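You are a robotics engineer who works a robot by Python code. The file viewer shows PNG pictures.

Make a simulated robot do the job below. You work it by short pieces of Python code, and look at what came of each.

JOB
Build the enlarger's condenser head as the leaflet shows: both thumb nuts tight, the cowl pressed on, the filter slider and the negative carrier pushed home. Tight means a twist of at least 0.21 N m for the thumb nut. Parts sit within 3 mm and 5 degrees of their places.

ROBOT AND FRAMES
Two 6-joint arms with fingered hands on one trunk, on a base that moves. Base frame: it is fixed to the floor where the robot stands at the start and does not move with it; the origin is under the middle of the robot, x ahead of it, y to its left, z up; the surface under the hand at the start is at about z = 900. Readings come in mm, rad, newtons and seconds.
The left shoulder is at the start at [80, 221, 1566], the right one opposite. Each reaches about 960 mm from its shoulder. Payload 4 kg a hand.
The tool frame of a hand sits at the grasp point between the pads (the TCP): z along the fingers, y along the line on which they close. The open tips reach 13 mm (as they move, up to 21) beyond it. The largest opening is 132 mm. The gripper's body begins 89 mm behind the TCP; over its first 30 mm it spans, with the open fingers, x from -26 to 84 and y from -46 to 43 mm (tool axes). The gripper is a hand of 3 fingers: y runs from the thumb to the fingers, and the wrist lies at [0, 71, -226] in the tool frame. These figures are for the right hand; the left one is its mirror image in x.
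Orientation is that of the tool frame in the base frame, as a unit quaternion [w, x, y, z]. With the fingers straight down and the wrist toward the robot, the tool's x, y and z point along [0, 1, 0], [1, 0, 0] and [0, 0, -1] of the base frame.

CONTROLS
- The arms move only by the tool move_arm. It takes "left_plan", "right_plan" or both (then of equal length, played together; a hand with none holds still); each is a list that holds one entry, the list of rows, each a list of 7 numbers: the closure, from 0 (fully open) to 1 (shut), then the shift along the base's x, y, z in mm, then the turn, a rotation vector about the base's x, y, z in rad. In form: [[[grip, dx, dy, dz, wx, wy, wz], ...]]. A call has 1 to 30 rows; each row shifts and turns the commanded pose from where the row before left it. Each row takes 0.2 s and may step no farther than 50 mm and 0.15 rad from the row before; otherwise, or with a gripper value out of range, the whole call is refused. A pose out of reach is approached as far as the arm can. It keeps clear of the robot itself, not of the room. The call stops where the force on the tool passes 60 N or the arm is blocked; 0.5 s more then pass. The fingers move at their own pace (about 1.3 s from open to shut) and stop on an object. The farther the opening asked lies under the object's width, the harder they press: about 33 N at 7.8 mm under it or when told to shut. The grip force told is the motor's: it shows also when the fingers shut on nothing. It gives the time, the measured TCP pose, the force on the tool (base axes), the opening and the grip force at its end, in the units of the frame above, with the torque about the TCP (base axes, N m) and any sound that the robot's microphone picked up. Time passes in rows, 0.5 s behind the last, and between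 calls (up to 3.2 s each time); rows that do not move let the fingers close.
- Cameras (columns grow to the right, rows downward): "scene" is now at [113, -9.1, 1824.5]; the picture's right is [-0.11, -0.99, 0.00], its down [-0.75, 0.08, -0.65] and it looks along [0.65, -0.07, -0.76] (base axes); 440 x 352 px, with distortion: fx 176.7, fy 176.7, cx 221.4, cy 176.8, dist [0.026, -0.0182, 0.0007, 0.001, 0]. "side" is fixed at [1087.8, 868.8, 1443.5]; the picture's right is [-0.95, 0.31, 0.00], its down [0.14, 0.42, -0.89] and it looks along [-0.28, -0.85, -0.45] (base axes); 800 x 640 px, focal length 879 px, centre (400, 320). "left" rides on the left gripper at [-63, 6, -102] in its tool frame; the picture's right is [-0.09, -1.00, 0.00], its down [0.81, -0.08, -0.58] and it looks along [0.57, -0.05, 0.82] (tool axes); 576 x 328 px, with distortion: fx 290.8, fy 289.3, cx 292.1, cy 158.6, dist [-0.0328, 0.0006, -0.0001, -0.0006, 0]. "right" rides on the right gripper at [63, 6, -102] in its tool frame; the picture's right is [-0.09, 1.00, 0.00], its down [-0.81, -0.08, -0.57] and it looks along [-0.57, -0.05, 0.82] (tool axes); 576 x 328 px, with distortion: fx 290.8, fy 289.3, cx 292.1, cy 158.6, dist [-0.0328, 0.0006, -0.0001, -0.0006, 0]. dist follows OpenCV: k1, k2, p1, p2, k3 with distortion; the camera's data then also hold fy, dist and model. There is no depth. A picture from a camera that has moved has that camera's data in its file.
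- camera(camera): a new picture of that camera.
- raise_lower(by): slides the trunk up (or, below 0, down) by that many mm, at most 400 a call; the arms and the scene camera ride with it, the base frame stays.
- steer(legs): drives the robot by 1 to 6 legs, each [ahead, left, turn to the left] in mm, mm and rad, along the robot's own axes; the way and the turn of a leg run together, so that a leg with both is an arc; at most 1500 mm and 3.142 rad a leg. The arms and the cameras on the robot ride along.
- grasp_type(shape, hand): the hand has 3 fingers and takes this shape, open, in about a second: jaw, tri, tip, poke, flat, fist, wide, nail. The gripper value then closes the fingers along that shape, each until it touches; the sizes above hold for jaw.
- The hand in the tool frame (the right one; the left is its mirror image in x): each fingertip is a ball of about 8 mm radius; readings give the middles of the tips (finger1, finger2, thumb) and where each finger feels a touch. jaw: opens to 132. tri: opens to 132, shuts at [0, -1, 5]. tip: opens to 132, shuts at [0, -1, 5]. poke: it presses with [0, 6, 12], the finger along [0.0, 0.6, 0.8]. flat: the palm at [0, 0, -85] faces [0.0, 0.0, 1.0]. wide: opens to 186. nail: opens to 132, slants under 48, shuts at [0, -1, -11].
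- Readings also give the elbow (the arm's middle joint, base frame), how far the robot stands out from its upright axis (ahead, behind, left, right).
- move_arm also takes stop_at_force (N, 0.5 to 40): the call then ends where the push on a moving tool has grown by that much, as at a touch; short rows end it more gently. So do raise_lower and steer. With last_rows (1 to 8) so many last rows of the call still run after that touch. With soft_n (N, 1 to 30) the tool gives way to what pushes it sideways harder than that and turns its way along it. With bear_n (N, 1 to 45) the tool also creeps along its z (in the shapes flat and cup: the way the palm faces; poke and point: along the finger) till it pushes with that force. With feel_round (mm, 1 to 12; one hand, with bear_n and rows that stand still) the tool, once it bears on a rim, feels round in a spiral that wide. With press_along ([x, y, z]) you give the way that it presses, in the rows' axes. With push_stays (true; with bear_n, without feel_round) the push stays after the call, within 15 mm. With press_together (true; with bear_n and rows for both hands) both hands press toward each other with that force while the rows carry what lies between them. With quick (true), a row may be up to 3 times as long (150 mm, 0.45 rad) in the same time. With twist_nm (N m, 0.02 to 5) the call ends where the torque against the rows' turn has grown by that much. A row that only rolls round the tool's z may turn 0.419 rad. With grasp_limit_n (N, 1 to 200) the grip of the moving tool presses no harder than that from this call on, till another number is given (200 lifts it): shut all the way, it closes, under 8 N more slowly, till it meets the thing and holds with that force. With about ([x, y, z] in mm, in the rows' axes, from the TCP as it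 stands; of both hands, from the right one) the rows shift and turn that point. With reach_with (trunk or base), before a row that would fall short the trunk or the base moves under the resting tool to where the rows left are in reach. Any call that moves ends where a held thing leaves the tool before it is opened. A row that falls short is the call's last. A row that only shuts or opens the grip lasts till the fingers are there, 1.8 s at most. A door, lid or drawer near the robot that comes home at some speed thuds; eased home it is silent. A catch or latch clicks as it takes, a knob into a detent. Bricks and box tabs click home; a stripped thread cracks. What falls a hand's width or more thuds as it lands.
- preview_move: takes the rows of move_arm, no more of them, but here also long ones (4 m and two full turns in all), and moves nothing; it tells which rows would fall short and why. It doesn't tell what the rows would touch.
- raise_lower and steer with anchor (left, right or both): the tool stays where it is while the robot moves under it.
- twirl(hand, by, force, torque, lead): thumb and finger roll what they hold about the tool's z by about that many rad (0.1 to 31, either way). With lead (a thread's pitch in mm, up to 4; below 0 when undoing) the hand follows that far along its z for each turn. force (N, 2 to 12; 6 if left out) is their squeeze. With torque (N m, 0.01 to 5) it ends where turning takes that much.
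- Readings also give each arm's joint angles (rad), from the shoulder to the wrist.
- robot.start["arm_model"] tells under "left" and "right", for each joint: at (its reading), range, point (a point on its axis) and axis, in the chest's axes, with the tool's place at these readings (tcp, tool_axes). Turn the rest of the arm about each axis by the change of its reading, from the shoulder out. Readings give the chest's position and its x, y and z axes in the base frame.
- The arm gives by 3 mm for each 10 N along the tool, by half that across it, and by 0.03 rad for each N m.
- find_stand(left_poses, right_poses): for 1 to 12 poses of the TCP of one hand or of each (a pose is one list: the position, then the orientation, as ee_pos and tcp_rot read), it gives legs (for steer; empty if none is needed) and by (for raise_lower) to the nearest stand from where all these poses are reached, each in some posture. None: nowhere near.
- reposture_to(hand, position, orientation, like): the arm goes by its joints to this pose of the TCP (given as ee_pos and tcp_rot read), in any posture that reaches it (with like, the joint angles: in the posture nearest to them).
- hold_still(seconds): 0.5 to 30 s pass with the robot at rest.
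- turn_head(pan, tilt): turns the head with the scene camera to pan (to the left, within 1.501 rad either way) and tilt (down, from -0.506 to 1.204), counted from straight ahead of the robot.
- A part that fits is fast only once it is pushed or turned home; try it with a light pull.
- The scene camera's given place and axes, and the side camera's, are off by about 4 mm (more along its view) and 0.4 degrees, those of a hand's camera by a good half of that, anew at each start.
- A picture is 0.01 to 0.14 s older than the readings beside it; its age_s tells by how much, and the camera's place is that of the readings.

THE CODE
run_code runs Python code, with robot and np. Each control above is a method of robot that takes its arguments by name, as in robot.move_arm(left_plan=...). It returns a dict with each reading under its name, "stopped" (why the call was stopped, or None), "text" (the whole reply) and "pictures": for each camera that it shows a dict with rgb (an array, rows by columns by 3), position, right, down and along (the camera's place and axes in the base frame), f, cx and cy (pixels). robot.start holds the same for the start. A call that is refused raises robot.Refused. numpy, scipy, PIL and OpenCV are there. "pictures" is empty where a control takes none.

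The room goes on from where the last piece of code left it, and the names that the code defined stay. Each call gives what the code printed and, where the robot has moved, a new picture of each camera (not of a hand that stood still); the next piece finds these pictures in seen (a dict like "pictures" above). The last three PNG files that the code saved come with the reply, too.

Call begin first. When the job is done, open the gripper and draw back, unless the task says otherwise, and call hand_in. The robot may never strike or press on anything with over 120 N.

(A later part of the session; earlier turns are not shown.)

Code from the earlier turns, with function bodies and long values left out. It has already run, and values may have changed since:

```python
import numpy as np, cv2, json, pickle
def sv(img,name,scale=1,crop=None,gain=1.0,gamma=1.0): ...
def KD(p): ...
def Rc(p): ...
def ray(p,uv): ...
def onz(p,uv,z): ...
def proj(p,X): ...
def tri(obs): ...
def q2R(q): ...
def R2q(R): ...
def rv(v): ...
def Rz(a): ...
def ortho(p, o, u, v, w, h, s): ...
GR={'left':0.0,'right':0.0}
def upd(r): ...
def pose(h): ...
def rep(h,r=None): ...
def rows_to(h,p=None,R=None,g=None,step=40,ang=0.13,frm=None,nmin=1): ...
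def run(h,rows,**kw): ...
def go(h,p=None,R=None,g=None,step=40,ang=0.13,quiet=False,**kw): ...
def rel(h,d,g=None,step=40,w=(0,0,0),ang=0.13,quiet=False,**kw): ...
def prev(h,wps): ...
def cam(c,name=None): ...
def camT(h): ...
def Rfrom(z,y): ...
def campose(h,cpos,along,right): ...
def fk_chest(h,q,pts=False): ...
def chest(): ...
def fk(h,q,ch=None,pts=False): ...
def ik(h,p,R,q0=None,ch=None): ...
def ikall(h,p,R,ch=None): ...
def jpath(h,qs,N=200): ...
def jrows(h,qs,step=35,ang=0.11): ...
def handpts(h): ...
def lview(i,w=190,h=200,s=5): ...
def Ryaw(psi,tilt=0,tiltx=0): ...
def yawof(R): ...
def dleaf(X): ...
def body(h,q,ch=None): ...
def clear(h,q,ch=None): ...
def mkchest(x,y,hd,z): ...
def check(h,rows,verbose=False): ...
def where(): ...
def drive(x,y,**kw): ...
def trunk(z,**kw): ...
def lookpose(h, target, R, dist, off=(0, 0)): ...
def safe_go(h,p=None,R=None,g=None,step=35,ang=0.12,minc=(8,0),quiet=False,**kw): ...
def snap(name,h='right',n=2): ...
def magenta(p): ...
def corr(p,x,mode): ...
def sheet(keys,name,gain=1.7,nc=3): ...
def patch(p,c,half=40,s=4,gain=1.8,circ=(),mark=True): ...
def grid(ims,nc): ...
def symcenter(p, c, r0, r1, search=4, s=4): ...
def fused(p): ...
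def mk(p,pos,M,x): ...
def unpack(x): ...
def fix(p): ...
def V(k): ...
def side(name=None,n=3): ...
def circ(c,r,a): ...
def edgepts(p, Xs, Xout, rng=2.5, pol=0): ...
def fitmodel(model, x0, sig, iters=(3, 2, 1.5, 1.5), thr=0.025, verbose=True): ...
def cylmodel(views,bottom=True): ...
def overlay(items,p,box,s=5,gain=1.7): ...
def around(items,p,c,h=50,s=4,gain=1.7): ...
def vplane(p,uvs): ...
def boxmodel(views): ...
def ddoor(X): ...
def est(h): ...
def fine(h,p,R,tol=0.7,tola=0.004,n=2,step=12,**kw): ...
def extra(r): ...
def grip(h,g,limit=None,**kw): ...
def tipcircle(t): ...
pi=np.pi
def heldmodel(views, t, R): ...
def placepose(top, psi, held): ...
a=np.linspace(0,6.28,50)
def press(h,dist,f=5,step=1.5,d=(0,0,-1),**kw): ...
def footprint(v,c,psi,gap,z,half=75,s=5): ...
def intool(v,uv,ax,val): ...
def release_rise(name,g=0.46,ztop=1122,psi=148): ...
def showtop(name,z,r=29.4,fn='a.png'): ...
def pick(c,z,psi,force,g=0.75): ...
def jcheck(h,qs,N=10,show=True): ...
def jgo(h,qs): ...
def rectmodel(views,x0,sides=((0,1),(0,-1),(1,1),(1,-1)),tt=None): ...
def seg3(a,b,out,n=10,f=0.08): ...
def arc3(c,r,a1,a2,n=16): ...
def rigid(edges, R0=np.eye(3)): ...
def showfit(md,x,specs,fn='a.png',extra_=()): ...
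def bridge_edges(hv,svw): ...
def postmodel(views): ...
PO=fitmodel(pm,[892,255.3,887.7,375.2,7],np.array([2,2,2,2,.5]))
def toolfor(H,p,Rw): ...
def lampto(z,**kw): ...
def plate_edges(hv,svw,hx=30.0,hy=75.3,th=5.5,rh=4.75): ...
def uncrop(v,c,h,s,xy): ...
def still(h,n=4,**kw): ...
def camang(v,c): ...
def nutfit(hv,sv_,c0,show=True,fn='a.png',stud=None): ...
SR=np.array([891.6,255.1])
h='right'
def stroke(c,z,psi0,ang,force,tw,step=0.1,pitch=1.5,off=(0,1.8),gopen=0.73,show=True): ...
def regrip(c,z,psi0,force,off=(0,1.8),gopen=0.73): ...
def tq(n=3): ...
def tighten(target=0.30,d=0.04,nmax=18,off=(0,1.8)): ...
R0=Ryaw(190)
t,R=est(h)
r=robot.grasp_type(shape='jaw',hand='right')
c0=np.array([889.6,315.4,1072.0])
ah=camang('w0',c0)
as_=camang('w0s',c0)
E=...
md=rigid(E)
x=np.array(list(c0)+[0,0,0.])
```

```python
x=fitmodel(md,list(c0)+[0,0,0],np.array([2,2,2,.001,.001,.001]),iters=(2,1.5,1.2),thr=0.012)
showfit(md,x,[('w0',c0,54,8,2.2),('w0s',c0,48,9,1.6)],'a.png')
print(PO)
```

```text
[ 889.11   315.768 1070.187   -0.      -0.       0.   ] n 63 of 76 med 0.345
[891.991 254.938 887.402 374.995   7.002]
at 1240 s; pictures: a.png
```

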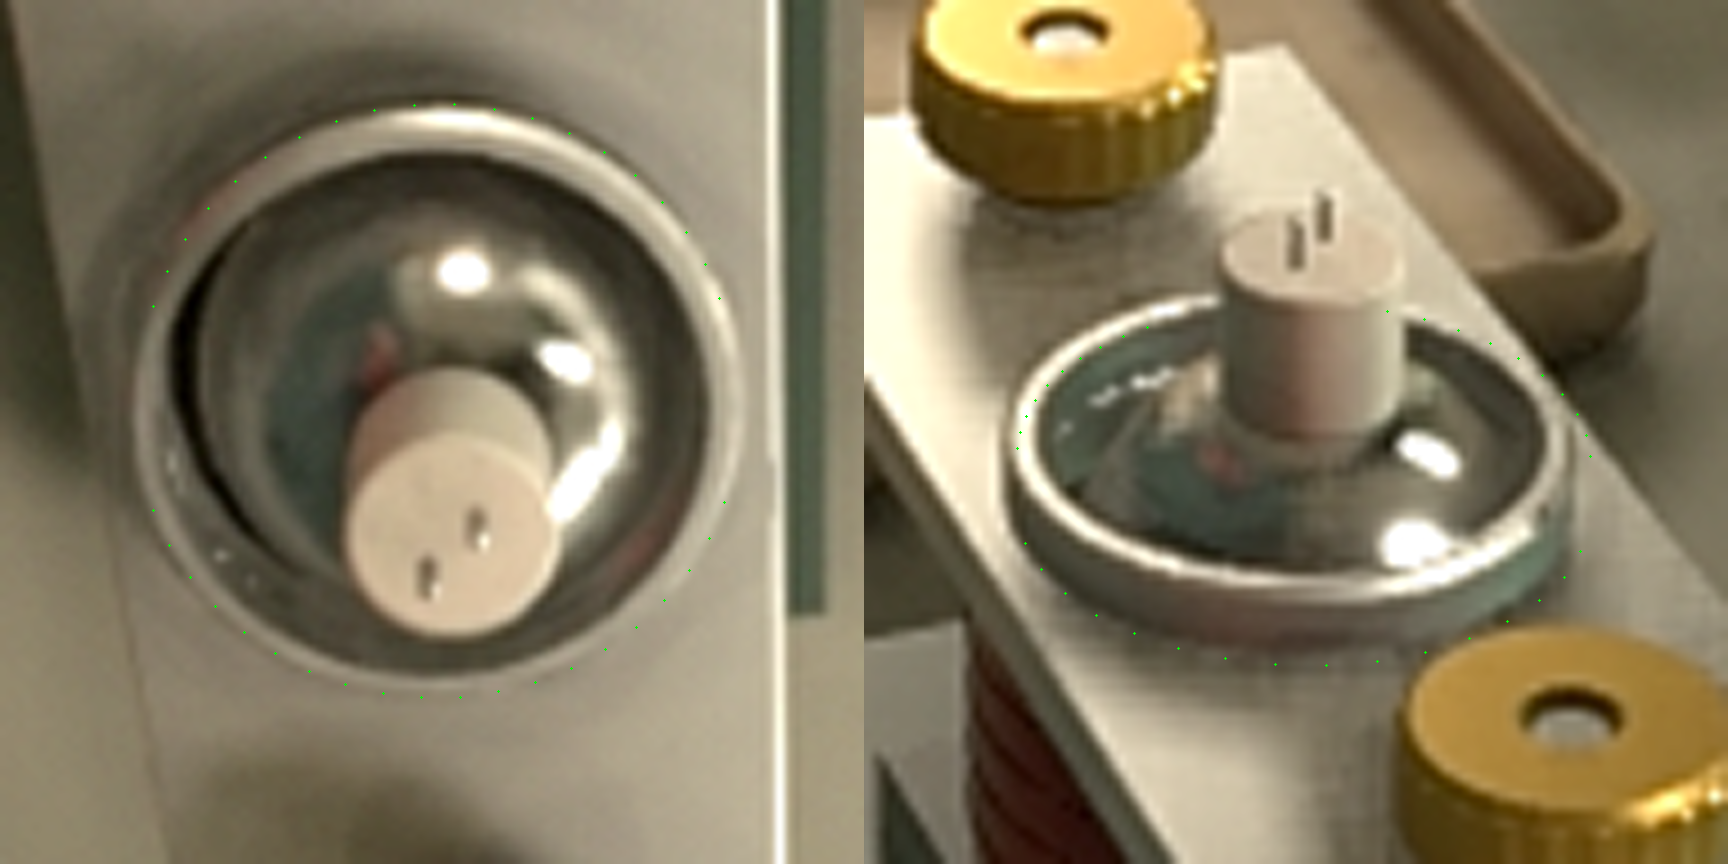

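```python
RC=np.array([889.7,315.5])
safe_go(h,[935,170,1160],Ryaw(150),g=0.35)
drive(200,-65)
t,R=est(h); print(t)
for psi in (110,130,150,165):
    rows=rows_to(h,[974,-21,1030],Ryaw(psi))
    rows2=rows_to(h,[974,-21,938],Ryaw(psi),frm=(np.array([974,-21,1030.]),Ryaw(psi))); print(psi,check(h,rows+rows2))
```

```text
right t 1241.5 pos [ 934.3  167.6 1160.2] z [-0.001  0.006 -1.   ] y [-0.868  0.496  0.004] F [-0.2, -0.1, -0.1] T [0.01, 0.0, -0.01] gap 82.0 gf 0.0 stop None {}
drive None [203.7, -63.2, 0.888] [204.8, -57.8, 1586.8] [627.0, 290.0, 349.0, 563.0]
[ 944.427   76.038 1161.367]
110 ([60, 104, np.float64(0.4), 0], array([ 0.548,  0.591,  0.   ,  0.694, -0.719, -1.345, -1.393]))
130 ([42, 104, np.float64(0.43), 0], array([ 0.557,  0.481,  0.   ,  0.88 , -0.706, -1.174, -1.72 ]))
150 ([34, 104, np.float64(0.47), 0], array([ 0.582,  0.401,  0.   ,  1.006, -0.603, -0.984, -2.082]))
165 ([35, 104, np.float64(0.46), 0], array([ 0.61 ,  0.361,  0.   ,  1.068, -0.449, -0.856, -2.407]))
at 1243 s; pictures: scene, right, left, side
```

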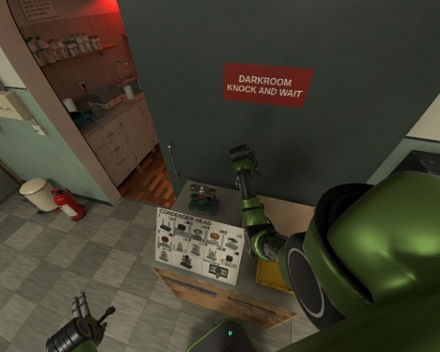

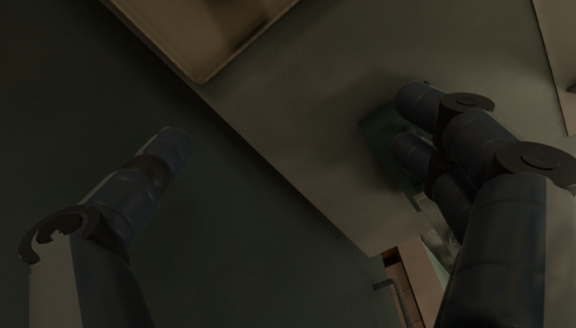

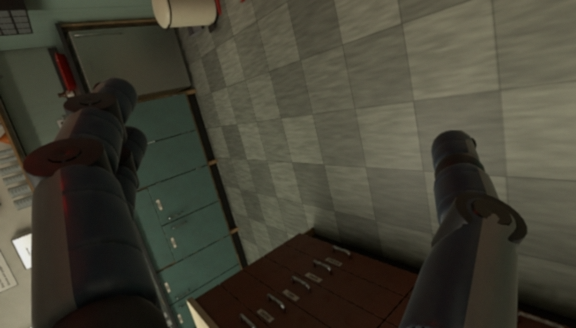

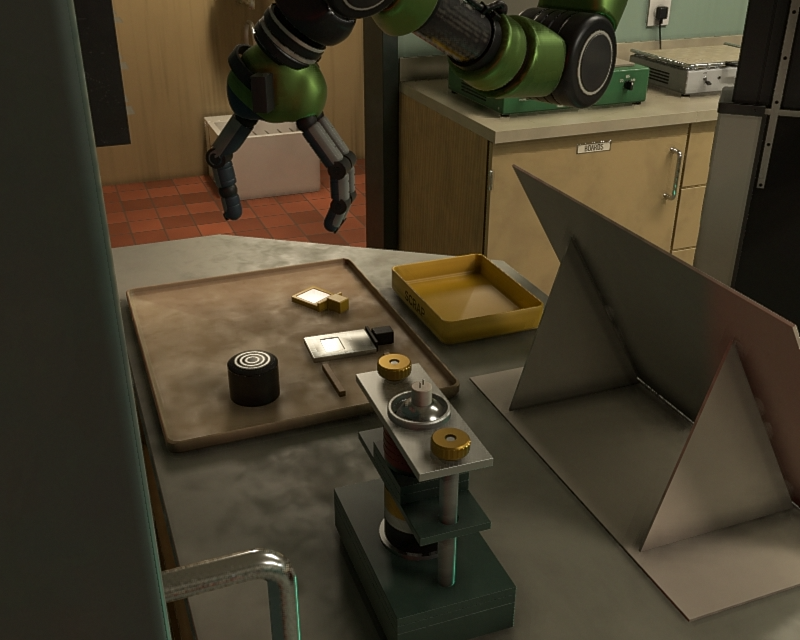

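```python
safe_go(h,[974,-21,1060],Ryaw(115))
safe_go(h,[974,-21,985],Ryaw(115),step=20)
snap('w1',n=3); side('w1s',3)
c0=np.array([973.8,-20.8,951.6])
ah=camang('w1',c0); as_=camang('w1s',c0)
def cowlE(hv,sv_,c0,r=28,H=45.7,ch=1.2):
    ah=camang(hv,c0); as_=camang(sv_,c0)
    return [(hv,arc3([0,0,0],r-ch,ah+pi-1.2,ah+pi+1.2,20),1),(hv,arc3([0,0,-H],r,ah-1.0,ah+1.0,20),1),
      (sv_,arc3([0,0,0],r-ch,as_+pi-1.2,as_+pi+1.2,14),1),(sv_,arc3([0,0,-H],r,as_-1.3,as_+1.3,16),1)]
md=rigid(cowlE('w1','w1s',c0)); x=np.array(list(c0)+[0,0,0.])
showfit(md,x,[('w1',c0-[0,0,15],108,4,2.2),('w1s',c0-[0,0,20],48,9,1.6)],'a.png')
```

```text
right t 1245.2 pos [ 973.8  -23.4 1061.2] z [-0.     0.002 -1.   ] y [-0.422  0.907  0.002] F [-0.8, -0.2, -0.6] T [-0.02, -0.01, -0.03] gap 86.1 gf 0.0 stop None {}
right t 1246.5 pos [973.5 -21.4 982.7] z [-0.     0.002 -1.   ] y [-0.424  0.906  0.002] F [-0.2, 0.0, 0.7] T [0.05, 0.0, -0.03] gap 86.1 gf 0.0 stop None {}
at 1247 s; pictures: scene, right, side, a.png
```

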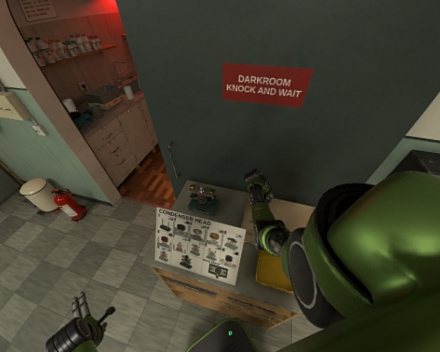

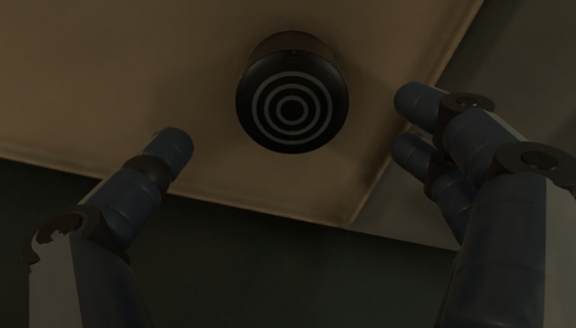

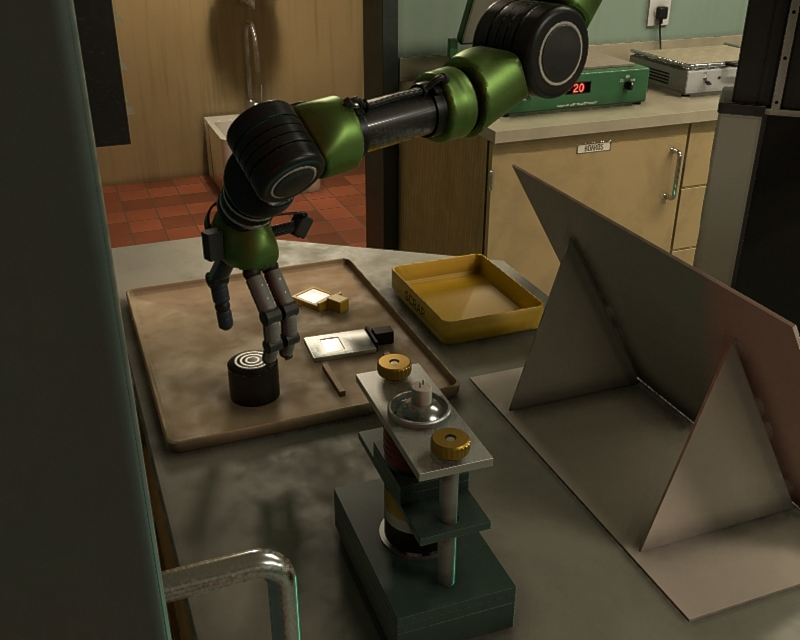

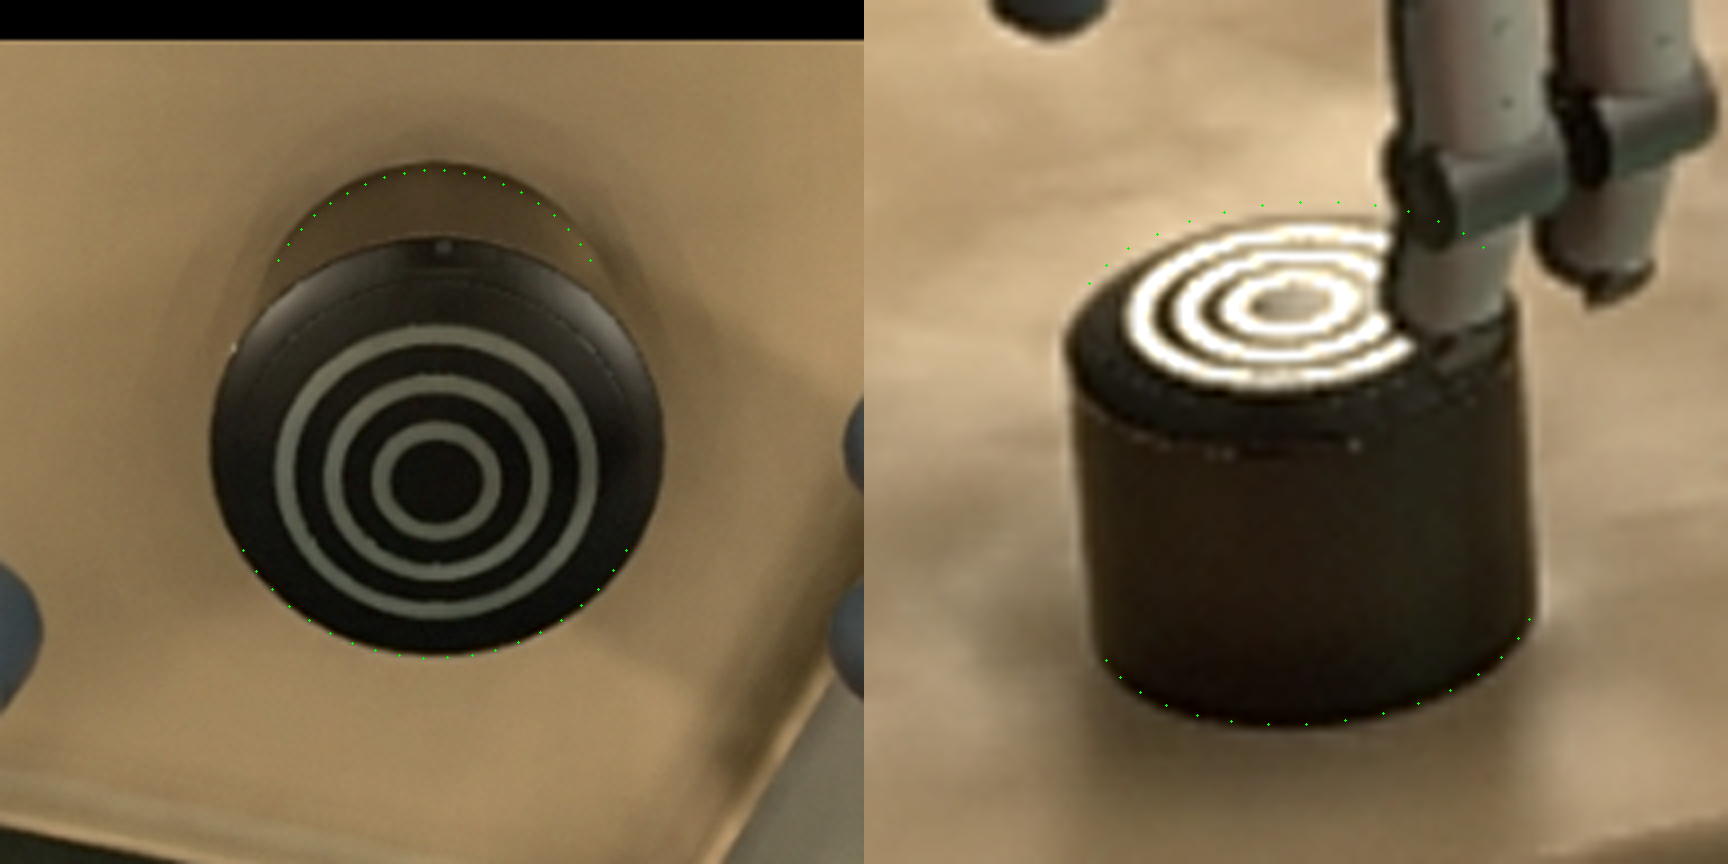

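```python
def cowlE(hv,sv_,c0,P,bottom=True):
    r,H,ch,r1,r2,r3=P
    E=[]
    for v in hv:
        ah=camang(v,c0)
        E+=[(v,arc3([0,0,0],r1,0,6.2,30),-1),(v,arc3([0,0,0],r2,0,6.2,24),-1),(v,arc3([0,0,0],r3,0,6.2,16),-1),(v,arc3([0,0,-ch],r,ah-1.0,ah+1.0,16),0)]
        if bottom: E+=[(v,arc3([0,0,-H],r,ah-0.9,ah+0.9,16),0)]
    for v in sv_:
        as_=camang(v,c0)
        E+=[(v,arc3([0,0,0],r1+0.6,as_-1.5,as_+1.5,14),-1),(v,arc3([0,0,-H],r,as_-1.3,as_+1.3,16),1)]
        for s in (-1,1):
            d=np.array([np.cos(as_+s*1.53),np.sin(as_+s*1.53),0])
            E+=[(v,seg3(r*d-[0,0,ch+3],r*d-[0,0,H-3],d,10),1)]
    return E
c0=np.array([973.8,-20.8,951.6])
md=lambda x: rigid(cowlE(['w1'],['w1s'],c0,x[6:]))(x[:6])
x=fitmodel(md,list(c0)+[0,0,0,28.8,45.9,4,19.5,13.7,7.9],np.array([2,2,2,.001,.001,.001,1,1,1,1,1,1]),iters=(3,2,1.5,1.2),thr=0.012)
showfit(md,x,[('w1',c0-[0,0,15],108,4,2.2),('w1s',c0-[0,0,20],48,9,1.6)],'a.png')
CP=x[6:].copy(); CC=x[:3].copy()
```

```text
[973.833 -20.575 951.427  -0.011   0.006  -0.     28.703  45.697   4.754  20.351  14.29    8.208] n 150 of 152 med 0.185
at 1247 s; pictures: a.png
```

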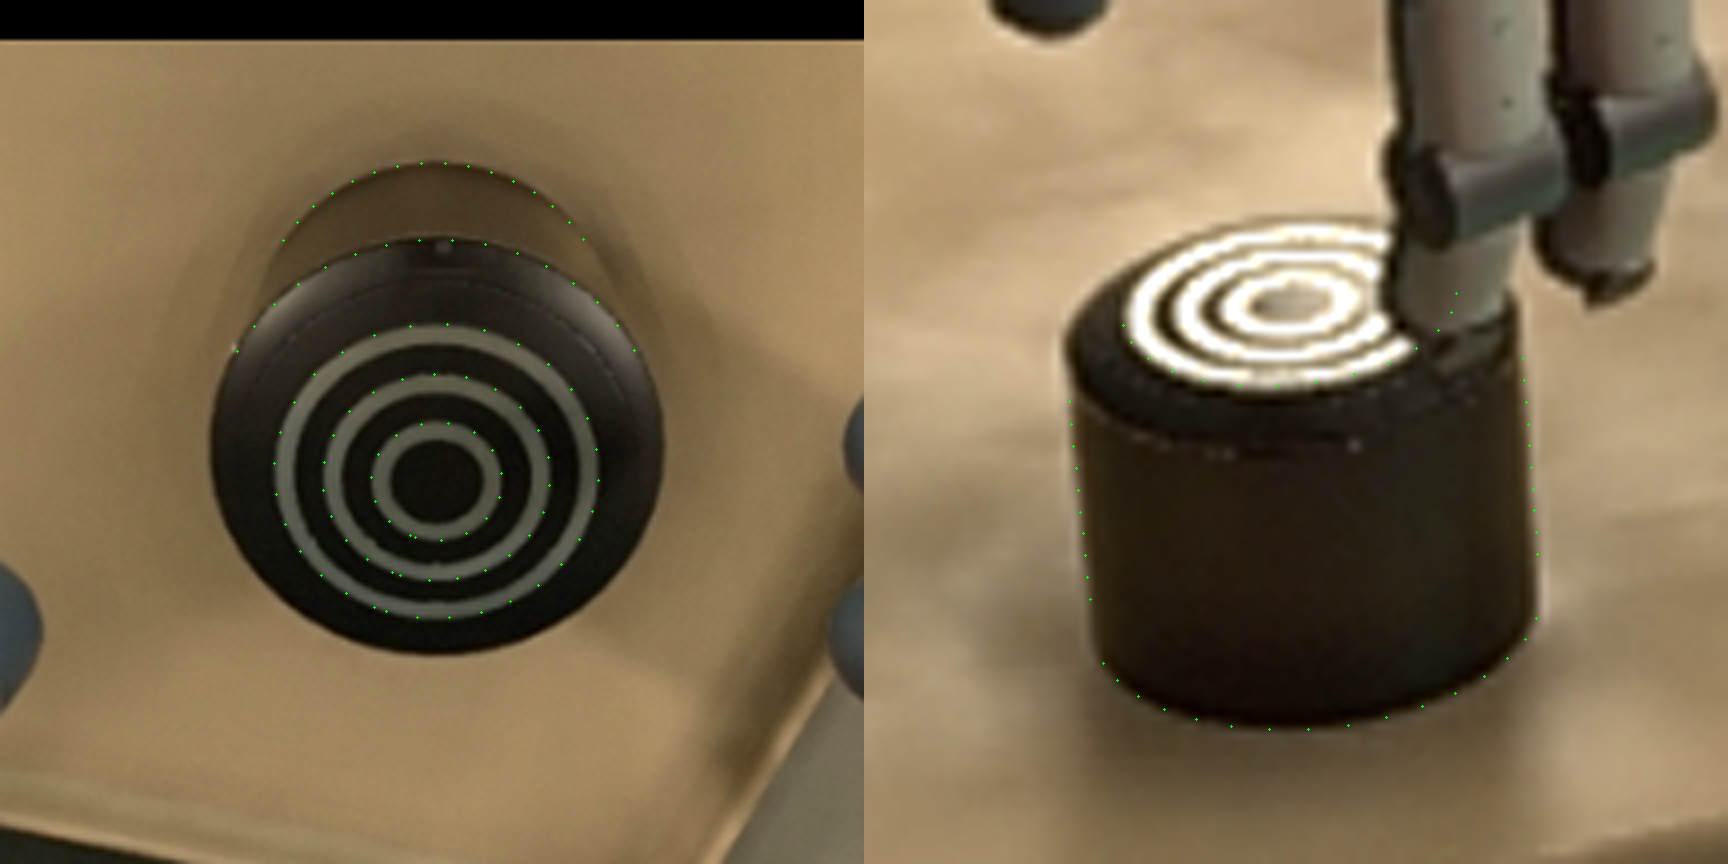

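```python
R0=Ryaw(115); p=np.array([973.8,-20.6,938.5])-R0@np.array([0,0.8,0])
safe_go(h,p,R0,step=10,stop_at_force=4)
fine(h,p,R0)
r=run(h,[[float(g),0,0,0,0,0,0] for g in np.linspace(0.42,0.62,6)]+[[1.0,0,0,0,0,0,0]]*3,grasp_limit_n=20); GR[h]=1.0; rep(h,r)
print(still(h))
rel(h,[0,0,40],step=8)
print(still(h))
snap('w2',n=3); side('w2s',3)
t,R=est(h); c0=t+R@np.array([0,0.8,-13])
md=rigid(cowlE(['w2'],['w2s'],c0,CP))
x=fitmodel(md,list(c0)+[0,0,0],np.array([3,3,3,.05,.05,.001]),iters=(4,2.5,1.5,1.2),thr=0.012)
showfit(md,x,[('w2',c0-[0,0,15],108,4,2.2),('w2s',c0-[0,0,20],48,9,1.6)],'a.png')
Hc=R.T@(x[:3]-t); print(Hc)
```

```text
right t 1248.7 pos [974.6 -22.  941.6] z [ 0.  0. -1.] y [-0.424  0.906  0.   ] F [-0.4, -0.9, -1.3] T [0.02, 0.03, -0.02] gap 86.1 gf 0.1 stop None {}
fine [973.438 -22.229 939.527] err [-0.7   -0.904  1.027] ang mrad [-0.083 -1.175  1.268] F [0.6, -0.3, 1.1]
right t 1252.8 pos [973.4 -22.3 939.6] z [-0.     0.002 -1.   ] y [-0.424  0.906  0.002] F [-0.6, -0.7, 0.1] T [0.02, -0.01, 0.01] gap 50.1 gf 20.4 stop None {'right_touch': [[9.7, 28.6, 4.9], [-9.2, 28.9, 4.7], [0.2, -25.7, 1.8]]}
(array([ 0.03, -0.02, -0.19]), array([0.02, 0.06, 0.02]))
right t 1255.2 pos [972.2 -21.8 978.7] z [ 0.002  0.    -1.   ] y [-0.424  0.906 -0.   ] F [0.0, -0.1, -0.8] T [-0.02, -0.04, 0.02] gap 50.1 gf 19.7 stop None {'right_touch': [[10.3, 28.8, 4.4], [-8.3, 28.8, 5.2], [-0.4, -26.4, 2.7]]}
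(array([-0.24,  0.02, -0.69]), array([ 0.  ,  0.02, -0.01]))
[972.322 -18.714 991.931  -0.017   0.007   0.   ] n 141 of 152 med 0.195
[ -0.616   2.207 -13.204]
at 1256 s; pictures: scene, right, side, a.png
```

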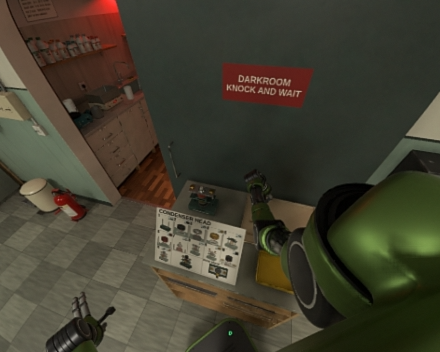

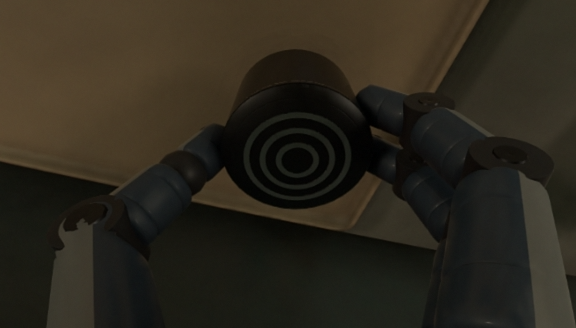

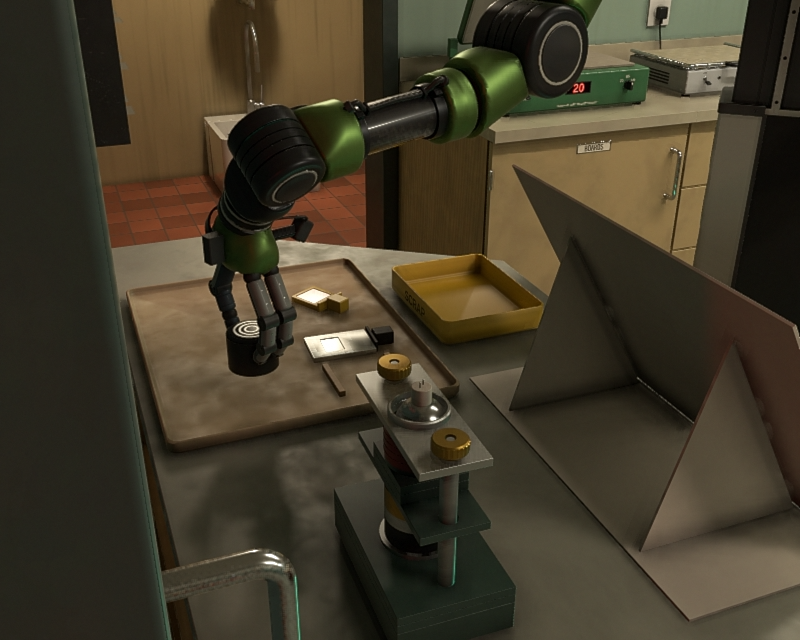

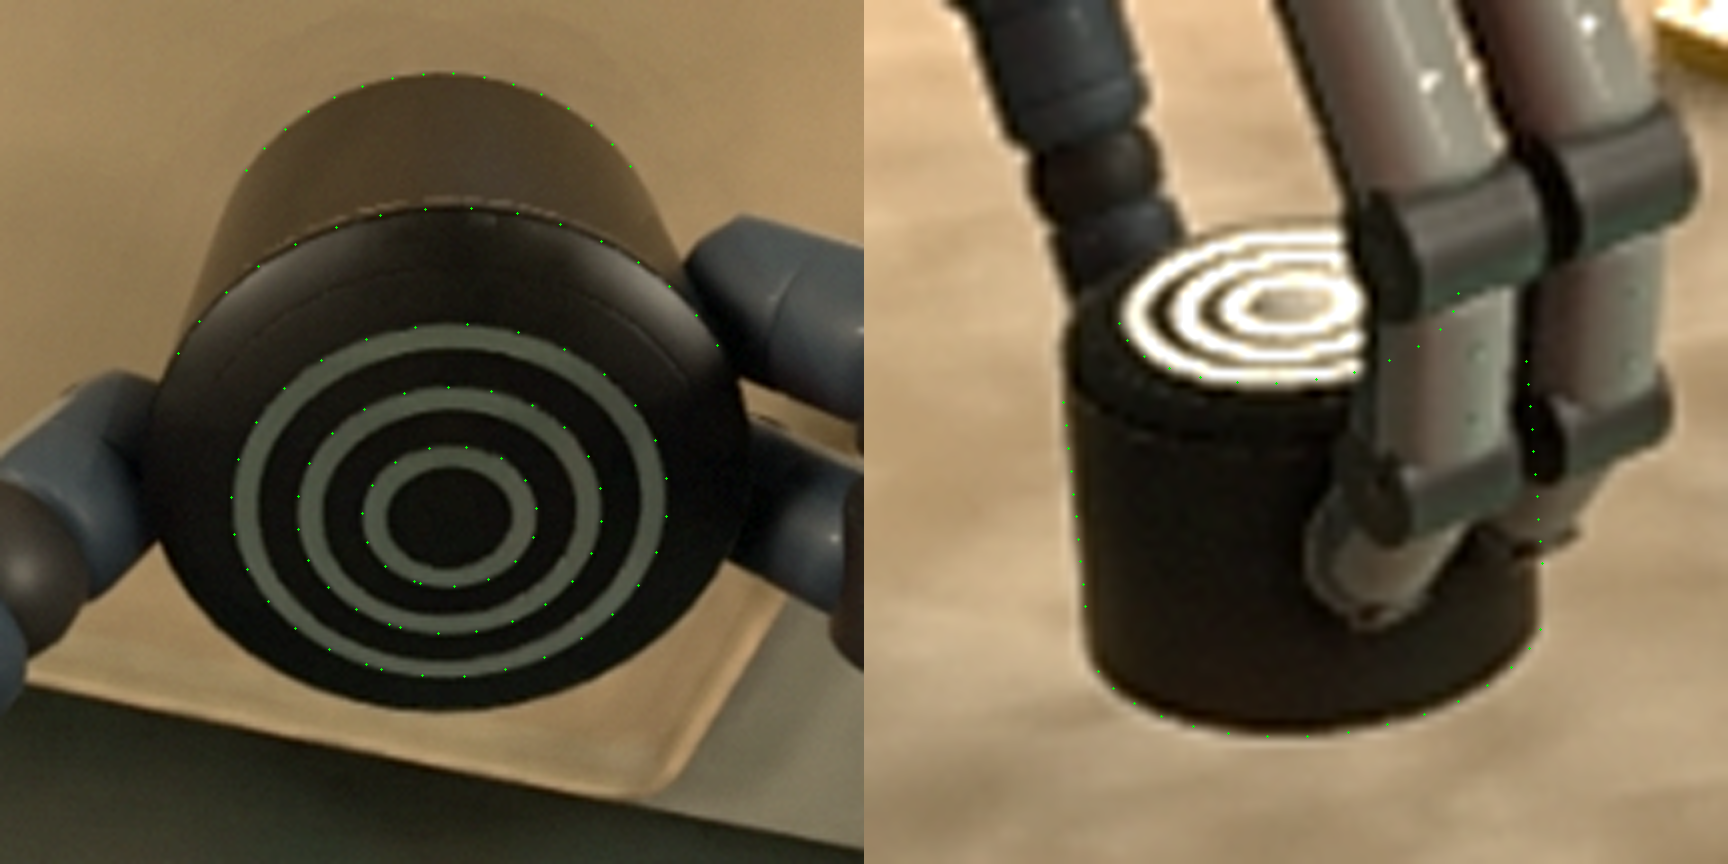

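```python
rel(h,[-10,10,150],step=25)
safe_go(h,[935,150,1160],Ryaw(150),step=30)
R0=Ryaw(182); 
p=np.array([*RC,1175.])-R0@Hc
safe_go(h,p,R0,step=25)
snap('w3',n=2); side('w3s',3)
t,R=est(h); c0=t+R@Hc
md=rigid(cowlE(['w3'],['w3s'],c0,CP))
x=fitmodel(md,list(c0)+[0,0,0],np.array([3,3,3,.05,.05,.001]),iters=(4,2.5,1.5,1.2),thr=0.008)
print(R.T@(x[:3]-t))
p=np.array([*RC,1123.])-R0@Hc
safe_go(h,p,R0,step=8,stop_at_force=3)
fine(h,p,R0)
snap('w4',n=3); side('w4s',3)
t,R=est(h); c0=t+R@Hc
md=rigid(cowlE(['w4'],['w4s'],c0,CP))
x=fitmodel(md,list(c0)+[0,0,0],np.array([3,3,3,.05,.05,.001]),iters=(4,2.5,1.5,1.2),thr=0.008)
showfit(md,x,[('w4',c0-[0,0,15],108,4,2.2),('w4s',c0-[0,0,25],54,8,1.6)],'a.png',extra_=[circ([*RC,1066.4],24.5,a[::3])])
print(R.T@(x[:3]-t)); print('bottom',x[:3]+rv(x[3:6])@np.array([0,0,-45.7]) if callable(rv) and np.shape(rv(x[3:6]))==(3,3) else x[:3]+np.cross(x[3:6],[0,0,-45.7])+[0,0,-45.7])
```

```text
right t 1257.9 pos [ 964.   -10.5 1130.4] z [ 0.002  0.    -1.   ] y [-0.424  0.906 -0.   ] F [0.0, 0.1, -1.1] T [-0.02, -0.02, 0.02] gap 49.8 gf 20.2 stop None {'right_touch': [[9.5, 29.2, 5.0], [-9.0, 29.1, 5.2], [-0.1, -26.2, 2.4]]}
right t 1259.6 pos [ 936.3  150.  1157.6] z [ 0.004 -0.002 -1.   ] y [-0.862  0.506 -0.004] F [0.2, 0.4, -0.9] T [-0.03, -0.01, -0.02] gap 49.8 gf 19.9 stop None {'right_touch': [[9.8, 29.2, 3.5], [-8.8, 28.1, 5.0], [0.2, -26.3, 3.5]]}
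right t 1261.6 pos [ 891.8  315.7 1162.5] z [-0.003 -0.003 -1.   ] y [-0.999 -0.04   0.003] F [-0.5, 0.4, -1.6] T [0.02, 0.0, -0.01] gap 49.8 gf 20.4 stop None {'right_touch': [[10.5, 29.4, 4.8], [-9.5, 28.9, 5.2], [-0.1, -26.3, 3.5]]}
[ 889.312  317.16  1174.962   -0.022   -0.005    0.   ] n 126 of 152 med 0.29
[ -1.246   2.074 -12.212]
right t 1264.3 pos [ 891.2  314.2 1110. ] z [-0.001 -0.001 -1.   ] y [-1.    -0.031  0.001] F [-0.2, 0.1, -1.3] T [-0.02, 0.04, 0.0] gap 49.8 gf 20.0 stop None {'right_touch': [[9.4, 28.8, 4.3], [-8.8, 28.6, 5.0], [0.3, -26.2, 4.2]]}
fine [ 890.53   315.403 1110.127] err [-1.397  0.442  0.331] ang mrad [ 8.425 -4.197  4.854] F [0.1, 0.1, -0.5]
[ 888.358  316.219 1122.797   -0.01    -0.016    0.   ] n 131 of 152 med 0.25
[ -1.006   2.081 -12.671]
bottom [ 889.098  315.749 1077.105]
at 1266 s; pictures: scene, right, side, a.png
```

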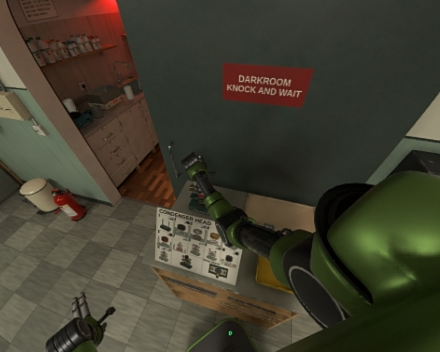

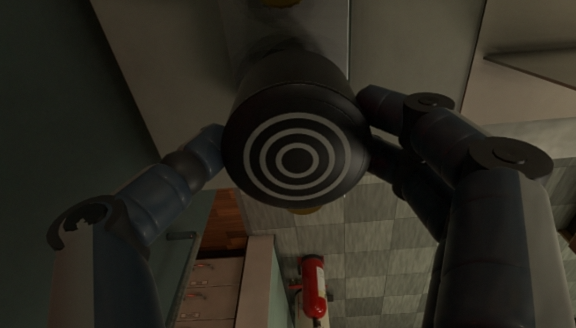

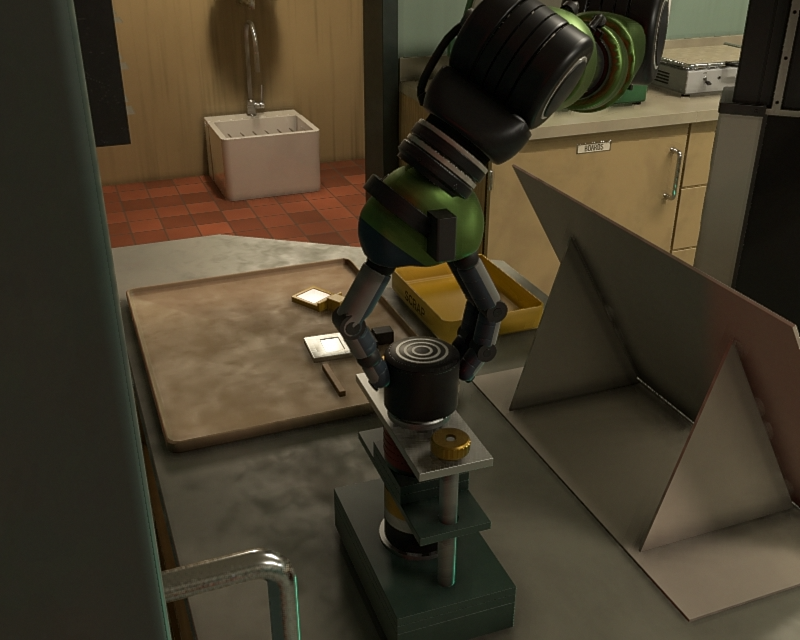

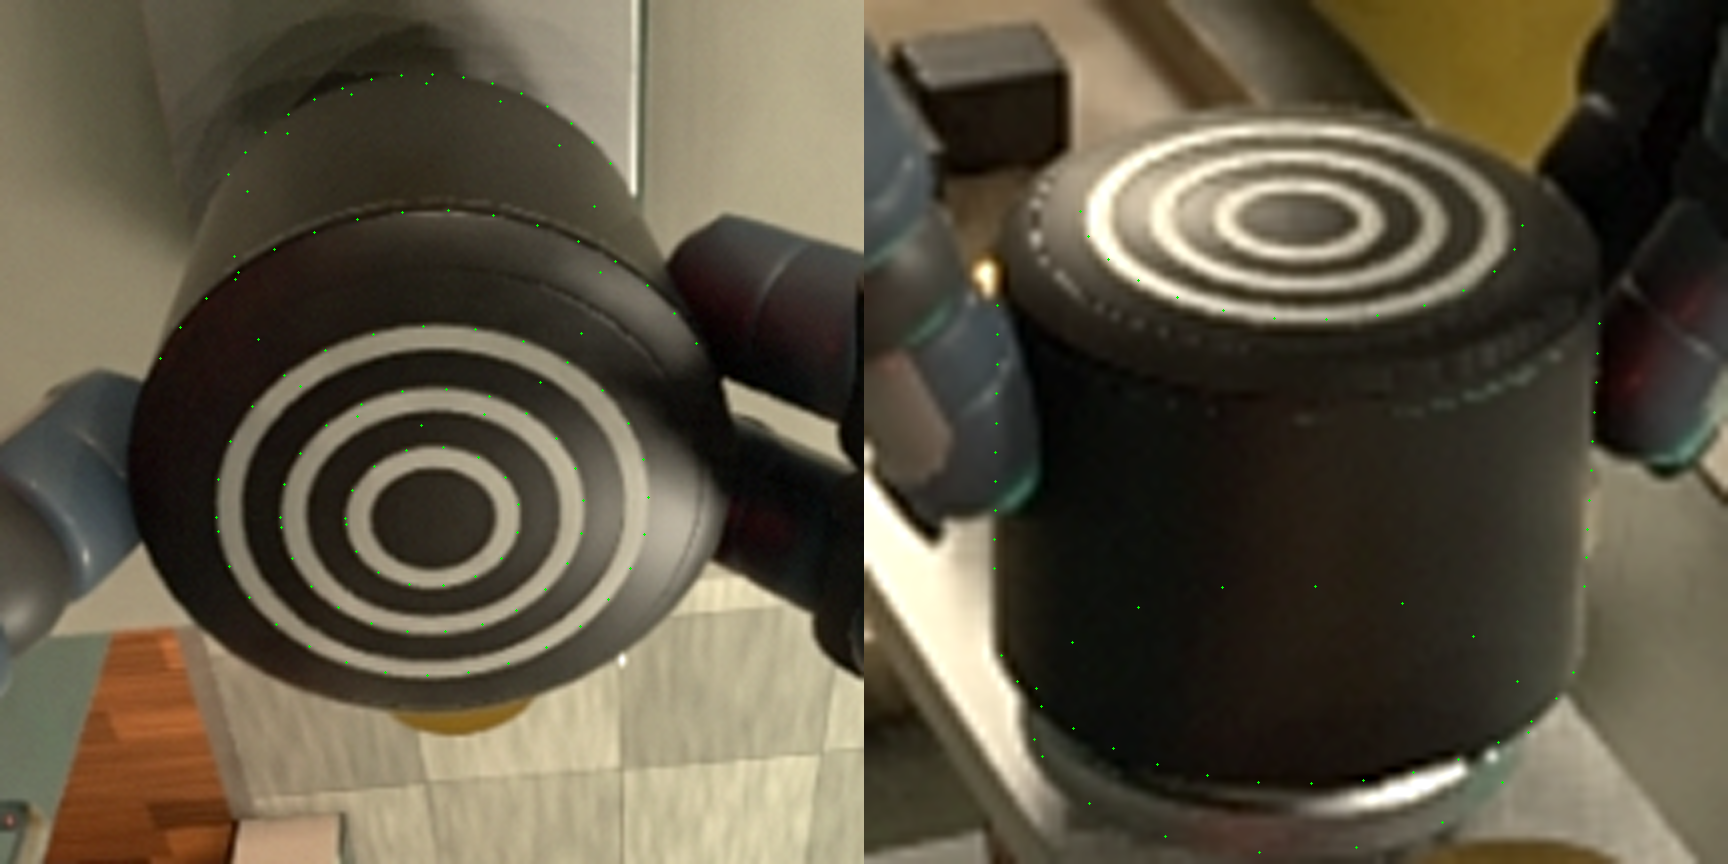

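```python
t,R=est(h); ab=np.array([889.1,315.7,1077.1])-t
r=run(h,[[1.0,0.4,-0.05,-0.5,0.003,0.006,0]]*2,about=[float(q) for q in ab])
r,t,R=press(h,12,f=4,step=1.0)
print(still(h))
def cowlfit(nm):
    snap(nm,n=3); side(nm+'s',3)
    t,R=est(h); c0=t+R@Hc
    md=rigid(cowlE([nm],[nm+'s'],c0,CP))
    x=fitmodel(md,list(c0)+[0,0,0],np.array([3,3,3,.05,.05,.001]),iters=(4,2.5,1.5,1.2),thr=0.008)
    showfit(md,x,[(nm,c0-[0,0,15],108,4,2.2),(nm+'s',c0-[0,0,25],54,8,1.6)],'a.png')
    print(R.T@(x[:3]-t),'bottom',x[:3]+np.cross(x[3:6],[0,0,-45.7])+[0,0,-45.7]); return x
x=cowlfit('w5')
```

```text
press [ 892.027  314.078 1099.09 ] [-0.007  0.012 -1.   ] F [0.1, -2.3, 0.6] T [-0.03, -0.12, -0.02] stopped in row 12 (right hand): the forc ['heard: snap']
(array([ 0.3 , -2.14,  0.7 ]), array([-0.01, -0.08,  0.01]))
[ 890.644  314.979 1112.085   -0.011    0.003    0.   ] n 129 of 152 med 0.19
[ -1.104   1.434 -12.962] bottom [ 890.494  314.472 1066.385]
at 1270 s; pictures: scene, right, side, a.png
```

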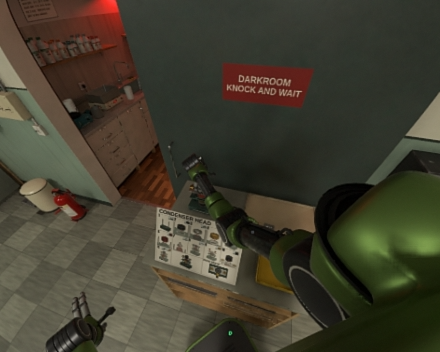

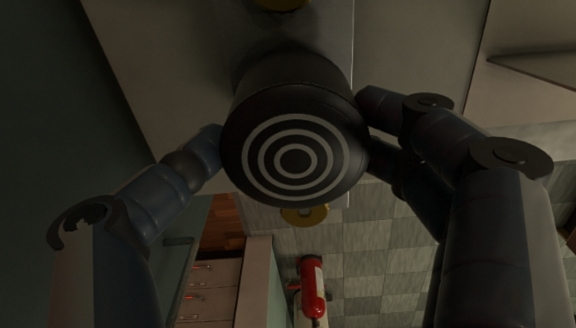

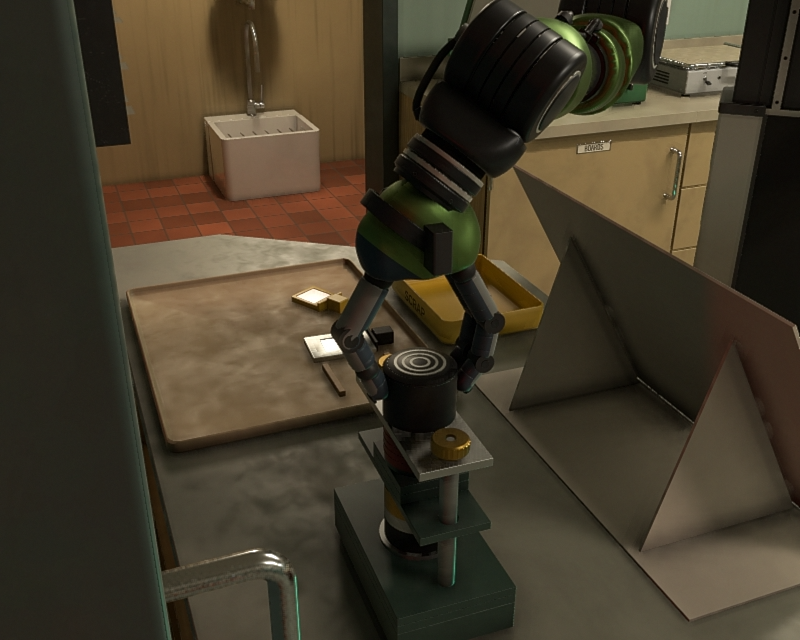

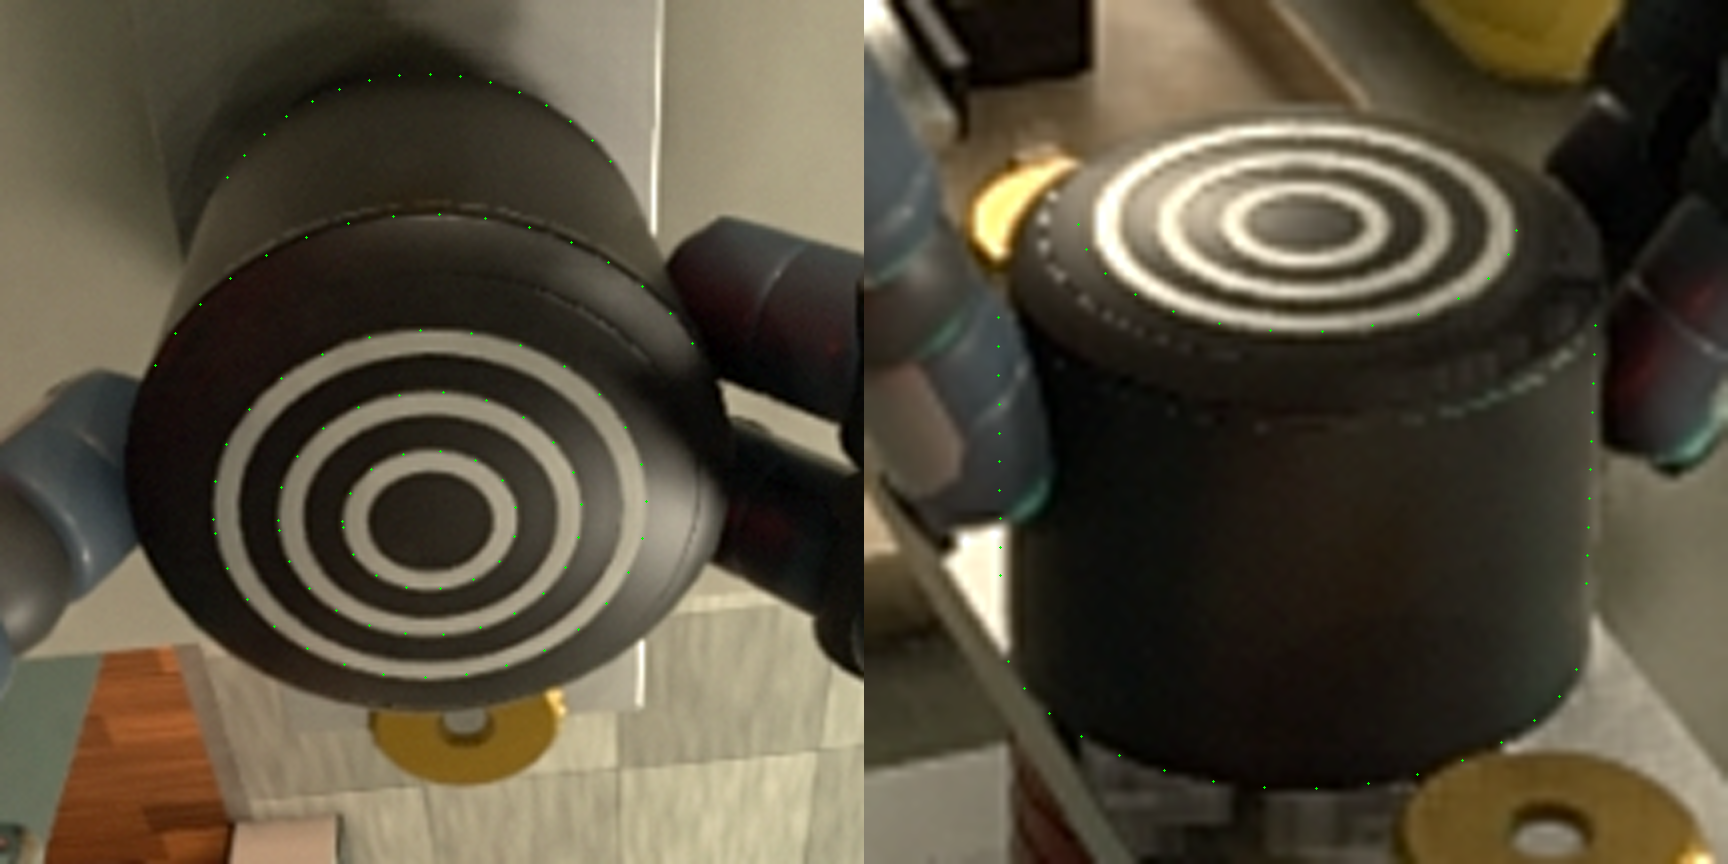

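```python
r,t,R=press(h,7,f=12,step=0.7)
print(still(h))
r,t,R=press(h,6,f=2.5,step=0.5,d=(0,0,1)); print(still(h))
if still(h)[0][2]>-1.5:
    r,t,R=press(h,2,f=2.0,step=0.4,d=(0,0,1)); print(still(h))
r,t,R=press(h,7,f=12,step=0.7)
print(still(h))
x=cowlfit('w6')
```

```text
press [ 891.45   315.276 1099.682] [-0.004  0.015 -1.   ] F [-1.7, -3.0, 12.0] T [0.0, -0.03, -0.02]  []
(array([-1.34, -2.79, 12.47]), array([-0.01, -0.01,  0.02]))
press [ 890.996  314.891 1099.94 ] [-0.006  0.013 -1.   ] F [-0.3, -2.8, 3.7] T [-0.01, -0.1, 0.0]  []
(array([-0.49, -2.7 ,  4.08]), array([ 0.02, -0.08,  0.  ]))
press [ 891.06   314.646 1099.561] [-0.009  0.013 -1.   ] F [-0.2, -2.7, 0.5] T [-0.03, -0.11, -0.02]  []
(array([-0.22, -2.34,  0.26]), array([-0.02, -0.09, -0.01]))
press [ 891.762  314.586 1099.242] [-0.004  0.015 -1.   ] F [-0.7, -0.9, 9.7] T [-0.01, -0.02, 0.0]  []
(array([-1.32, -1.5 , 10.22]), array([-0.01, -0.02,  0.05]))
[ 890.256  315.896 1112.456    0.005   -0.007    0.   ] n 121 of 152 med 0.185
[ -1.574   1.495 -13.236] bottom [ 890.58   316.105 1066.756]
at 1283 s; pictures: scene, side, a.png
```

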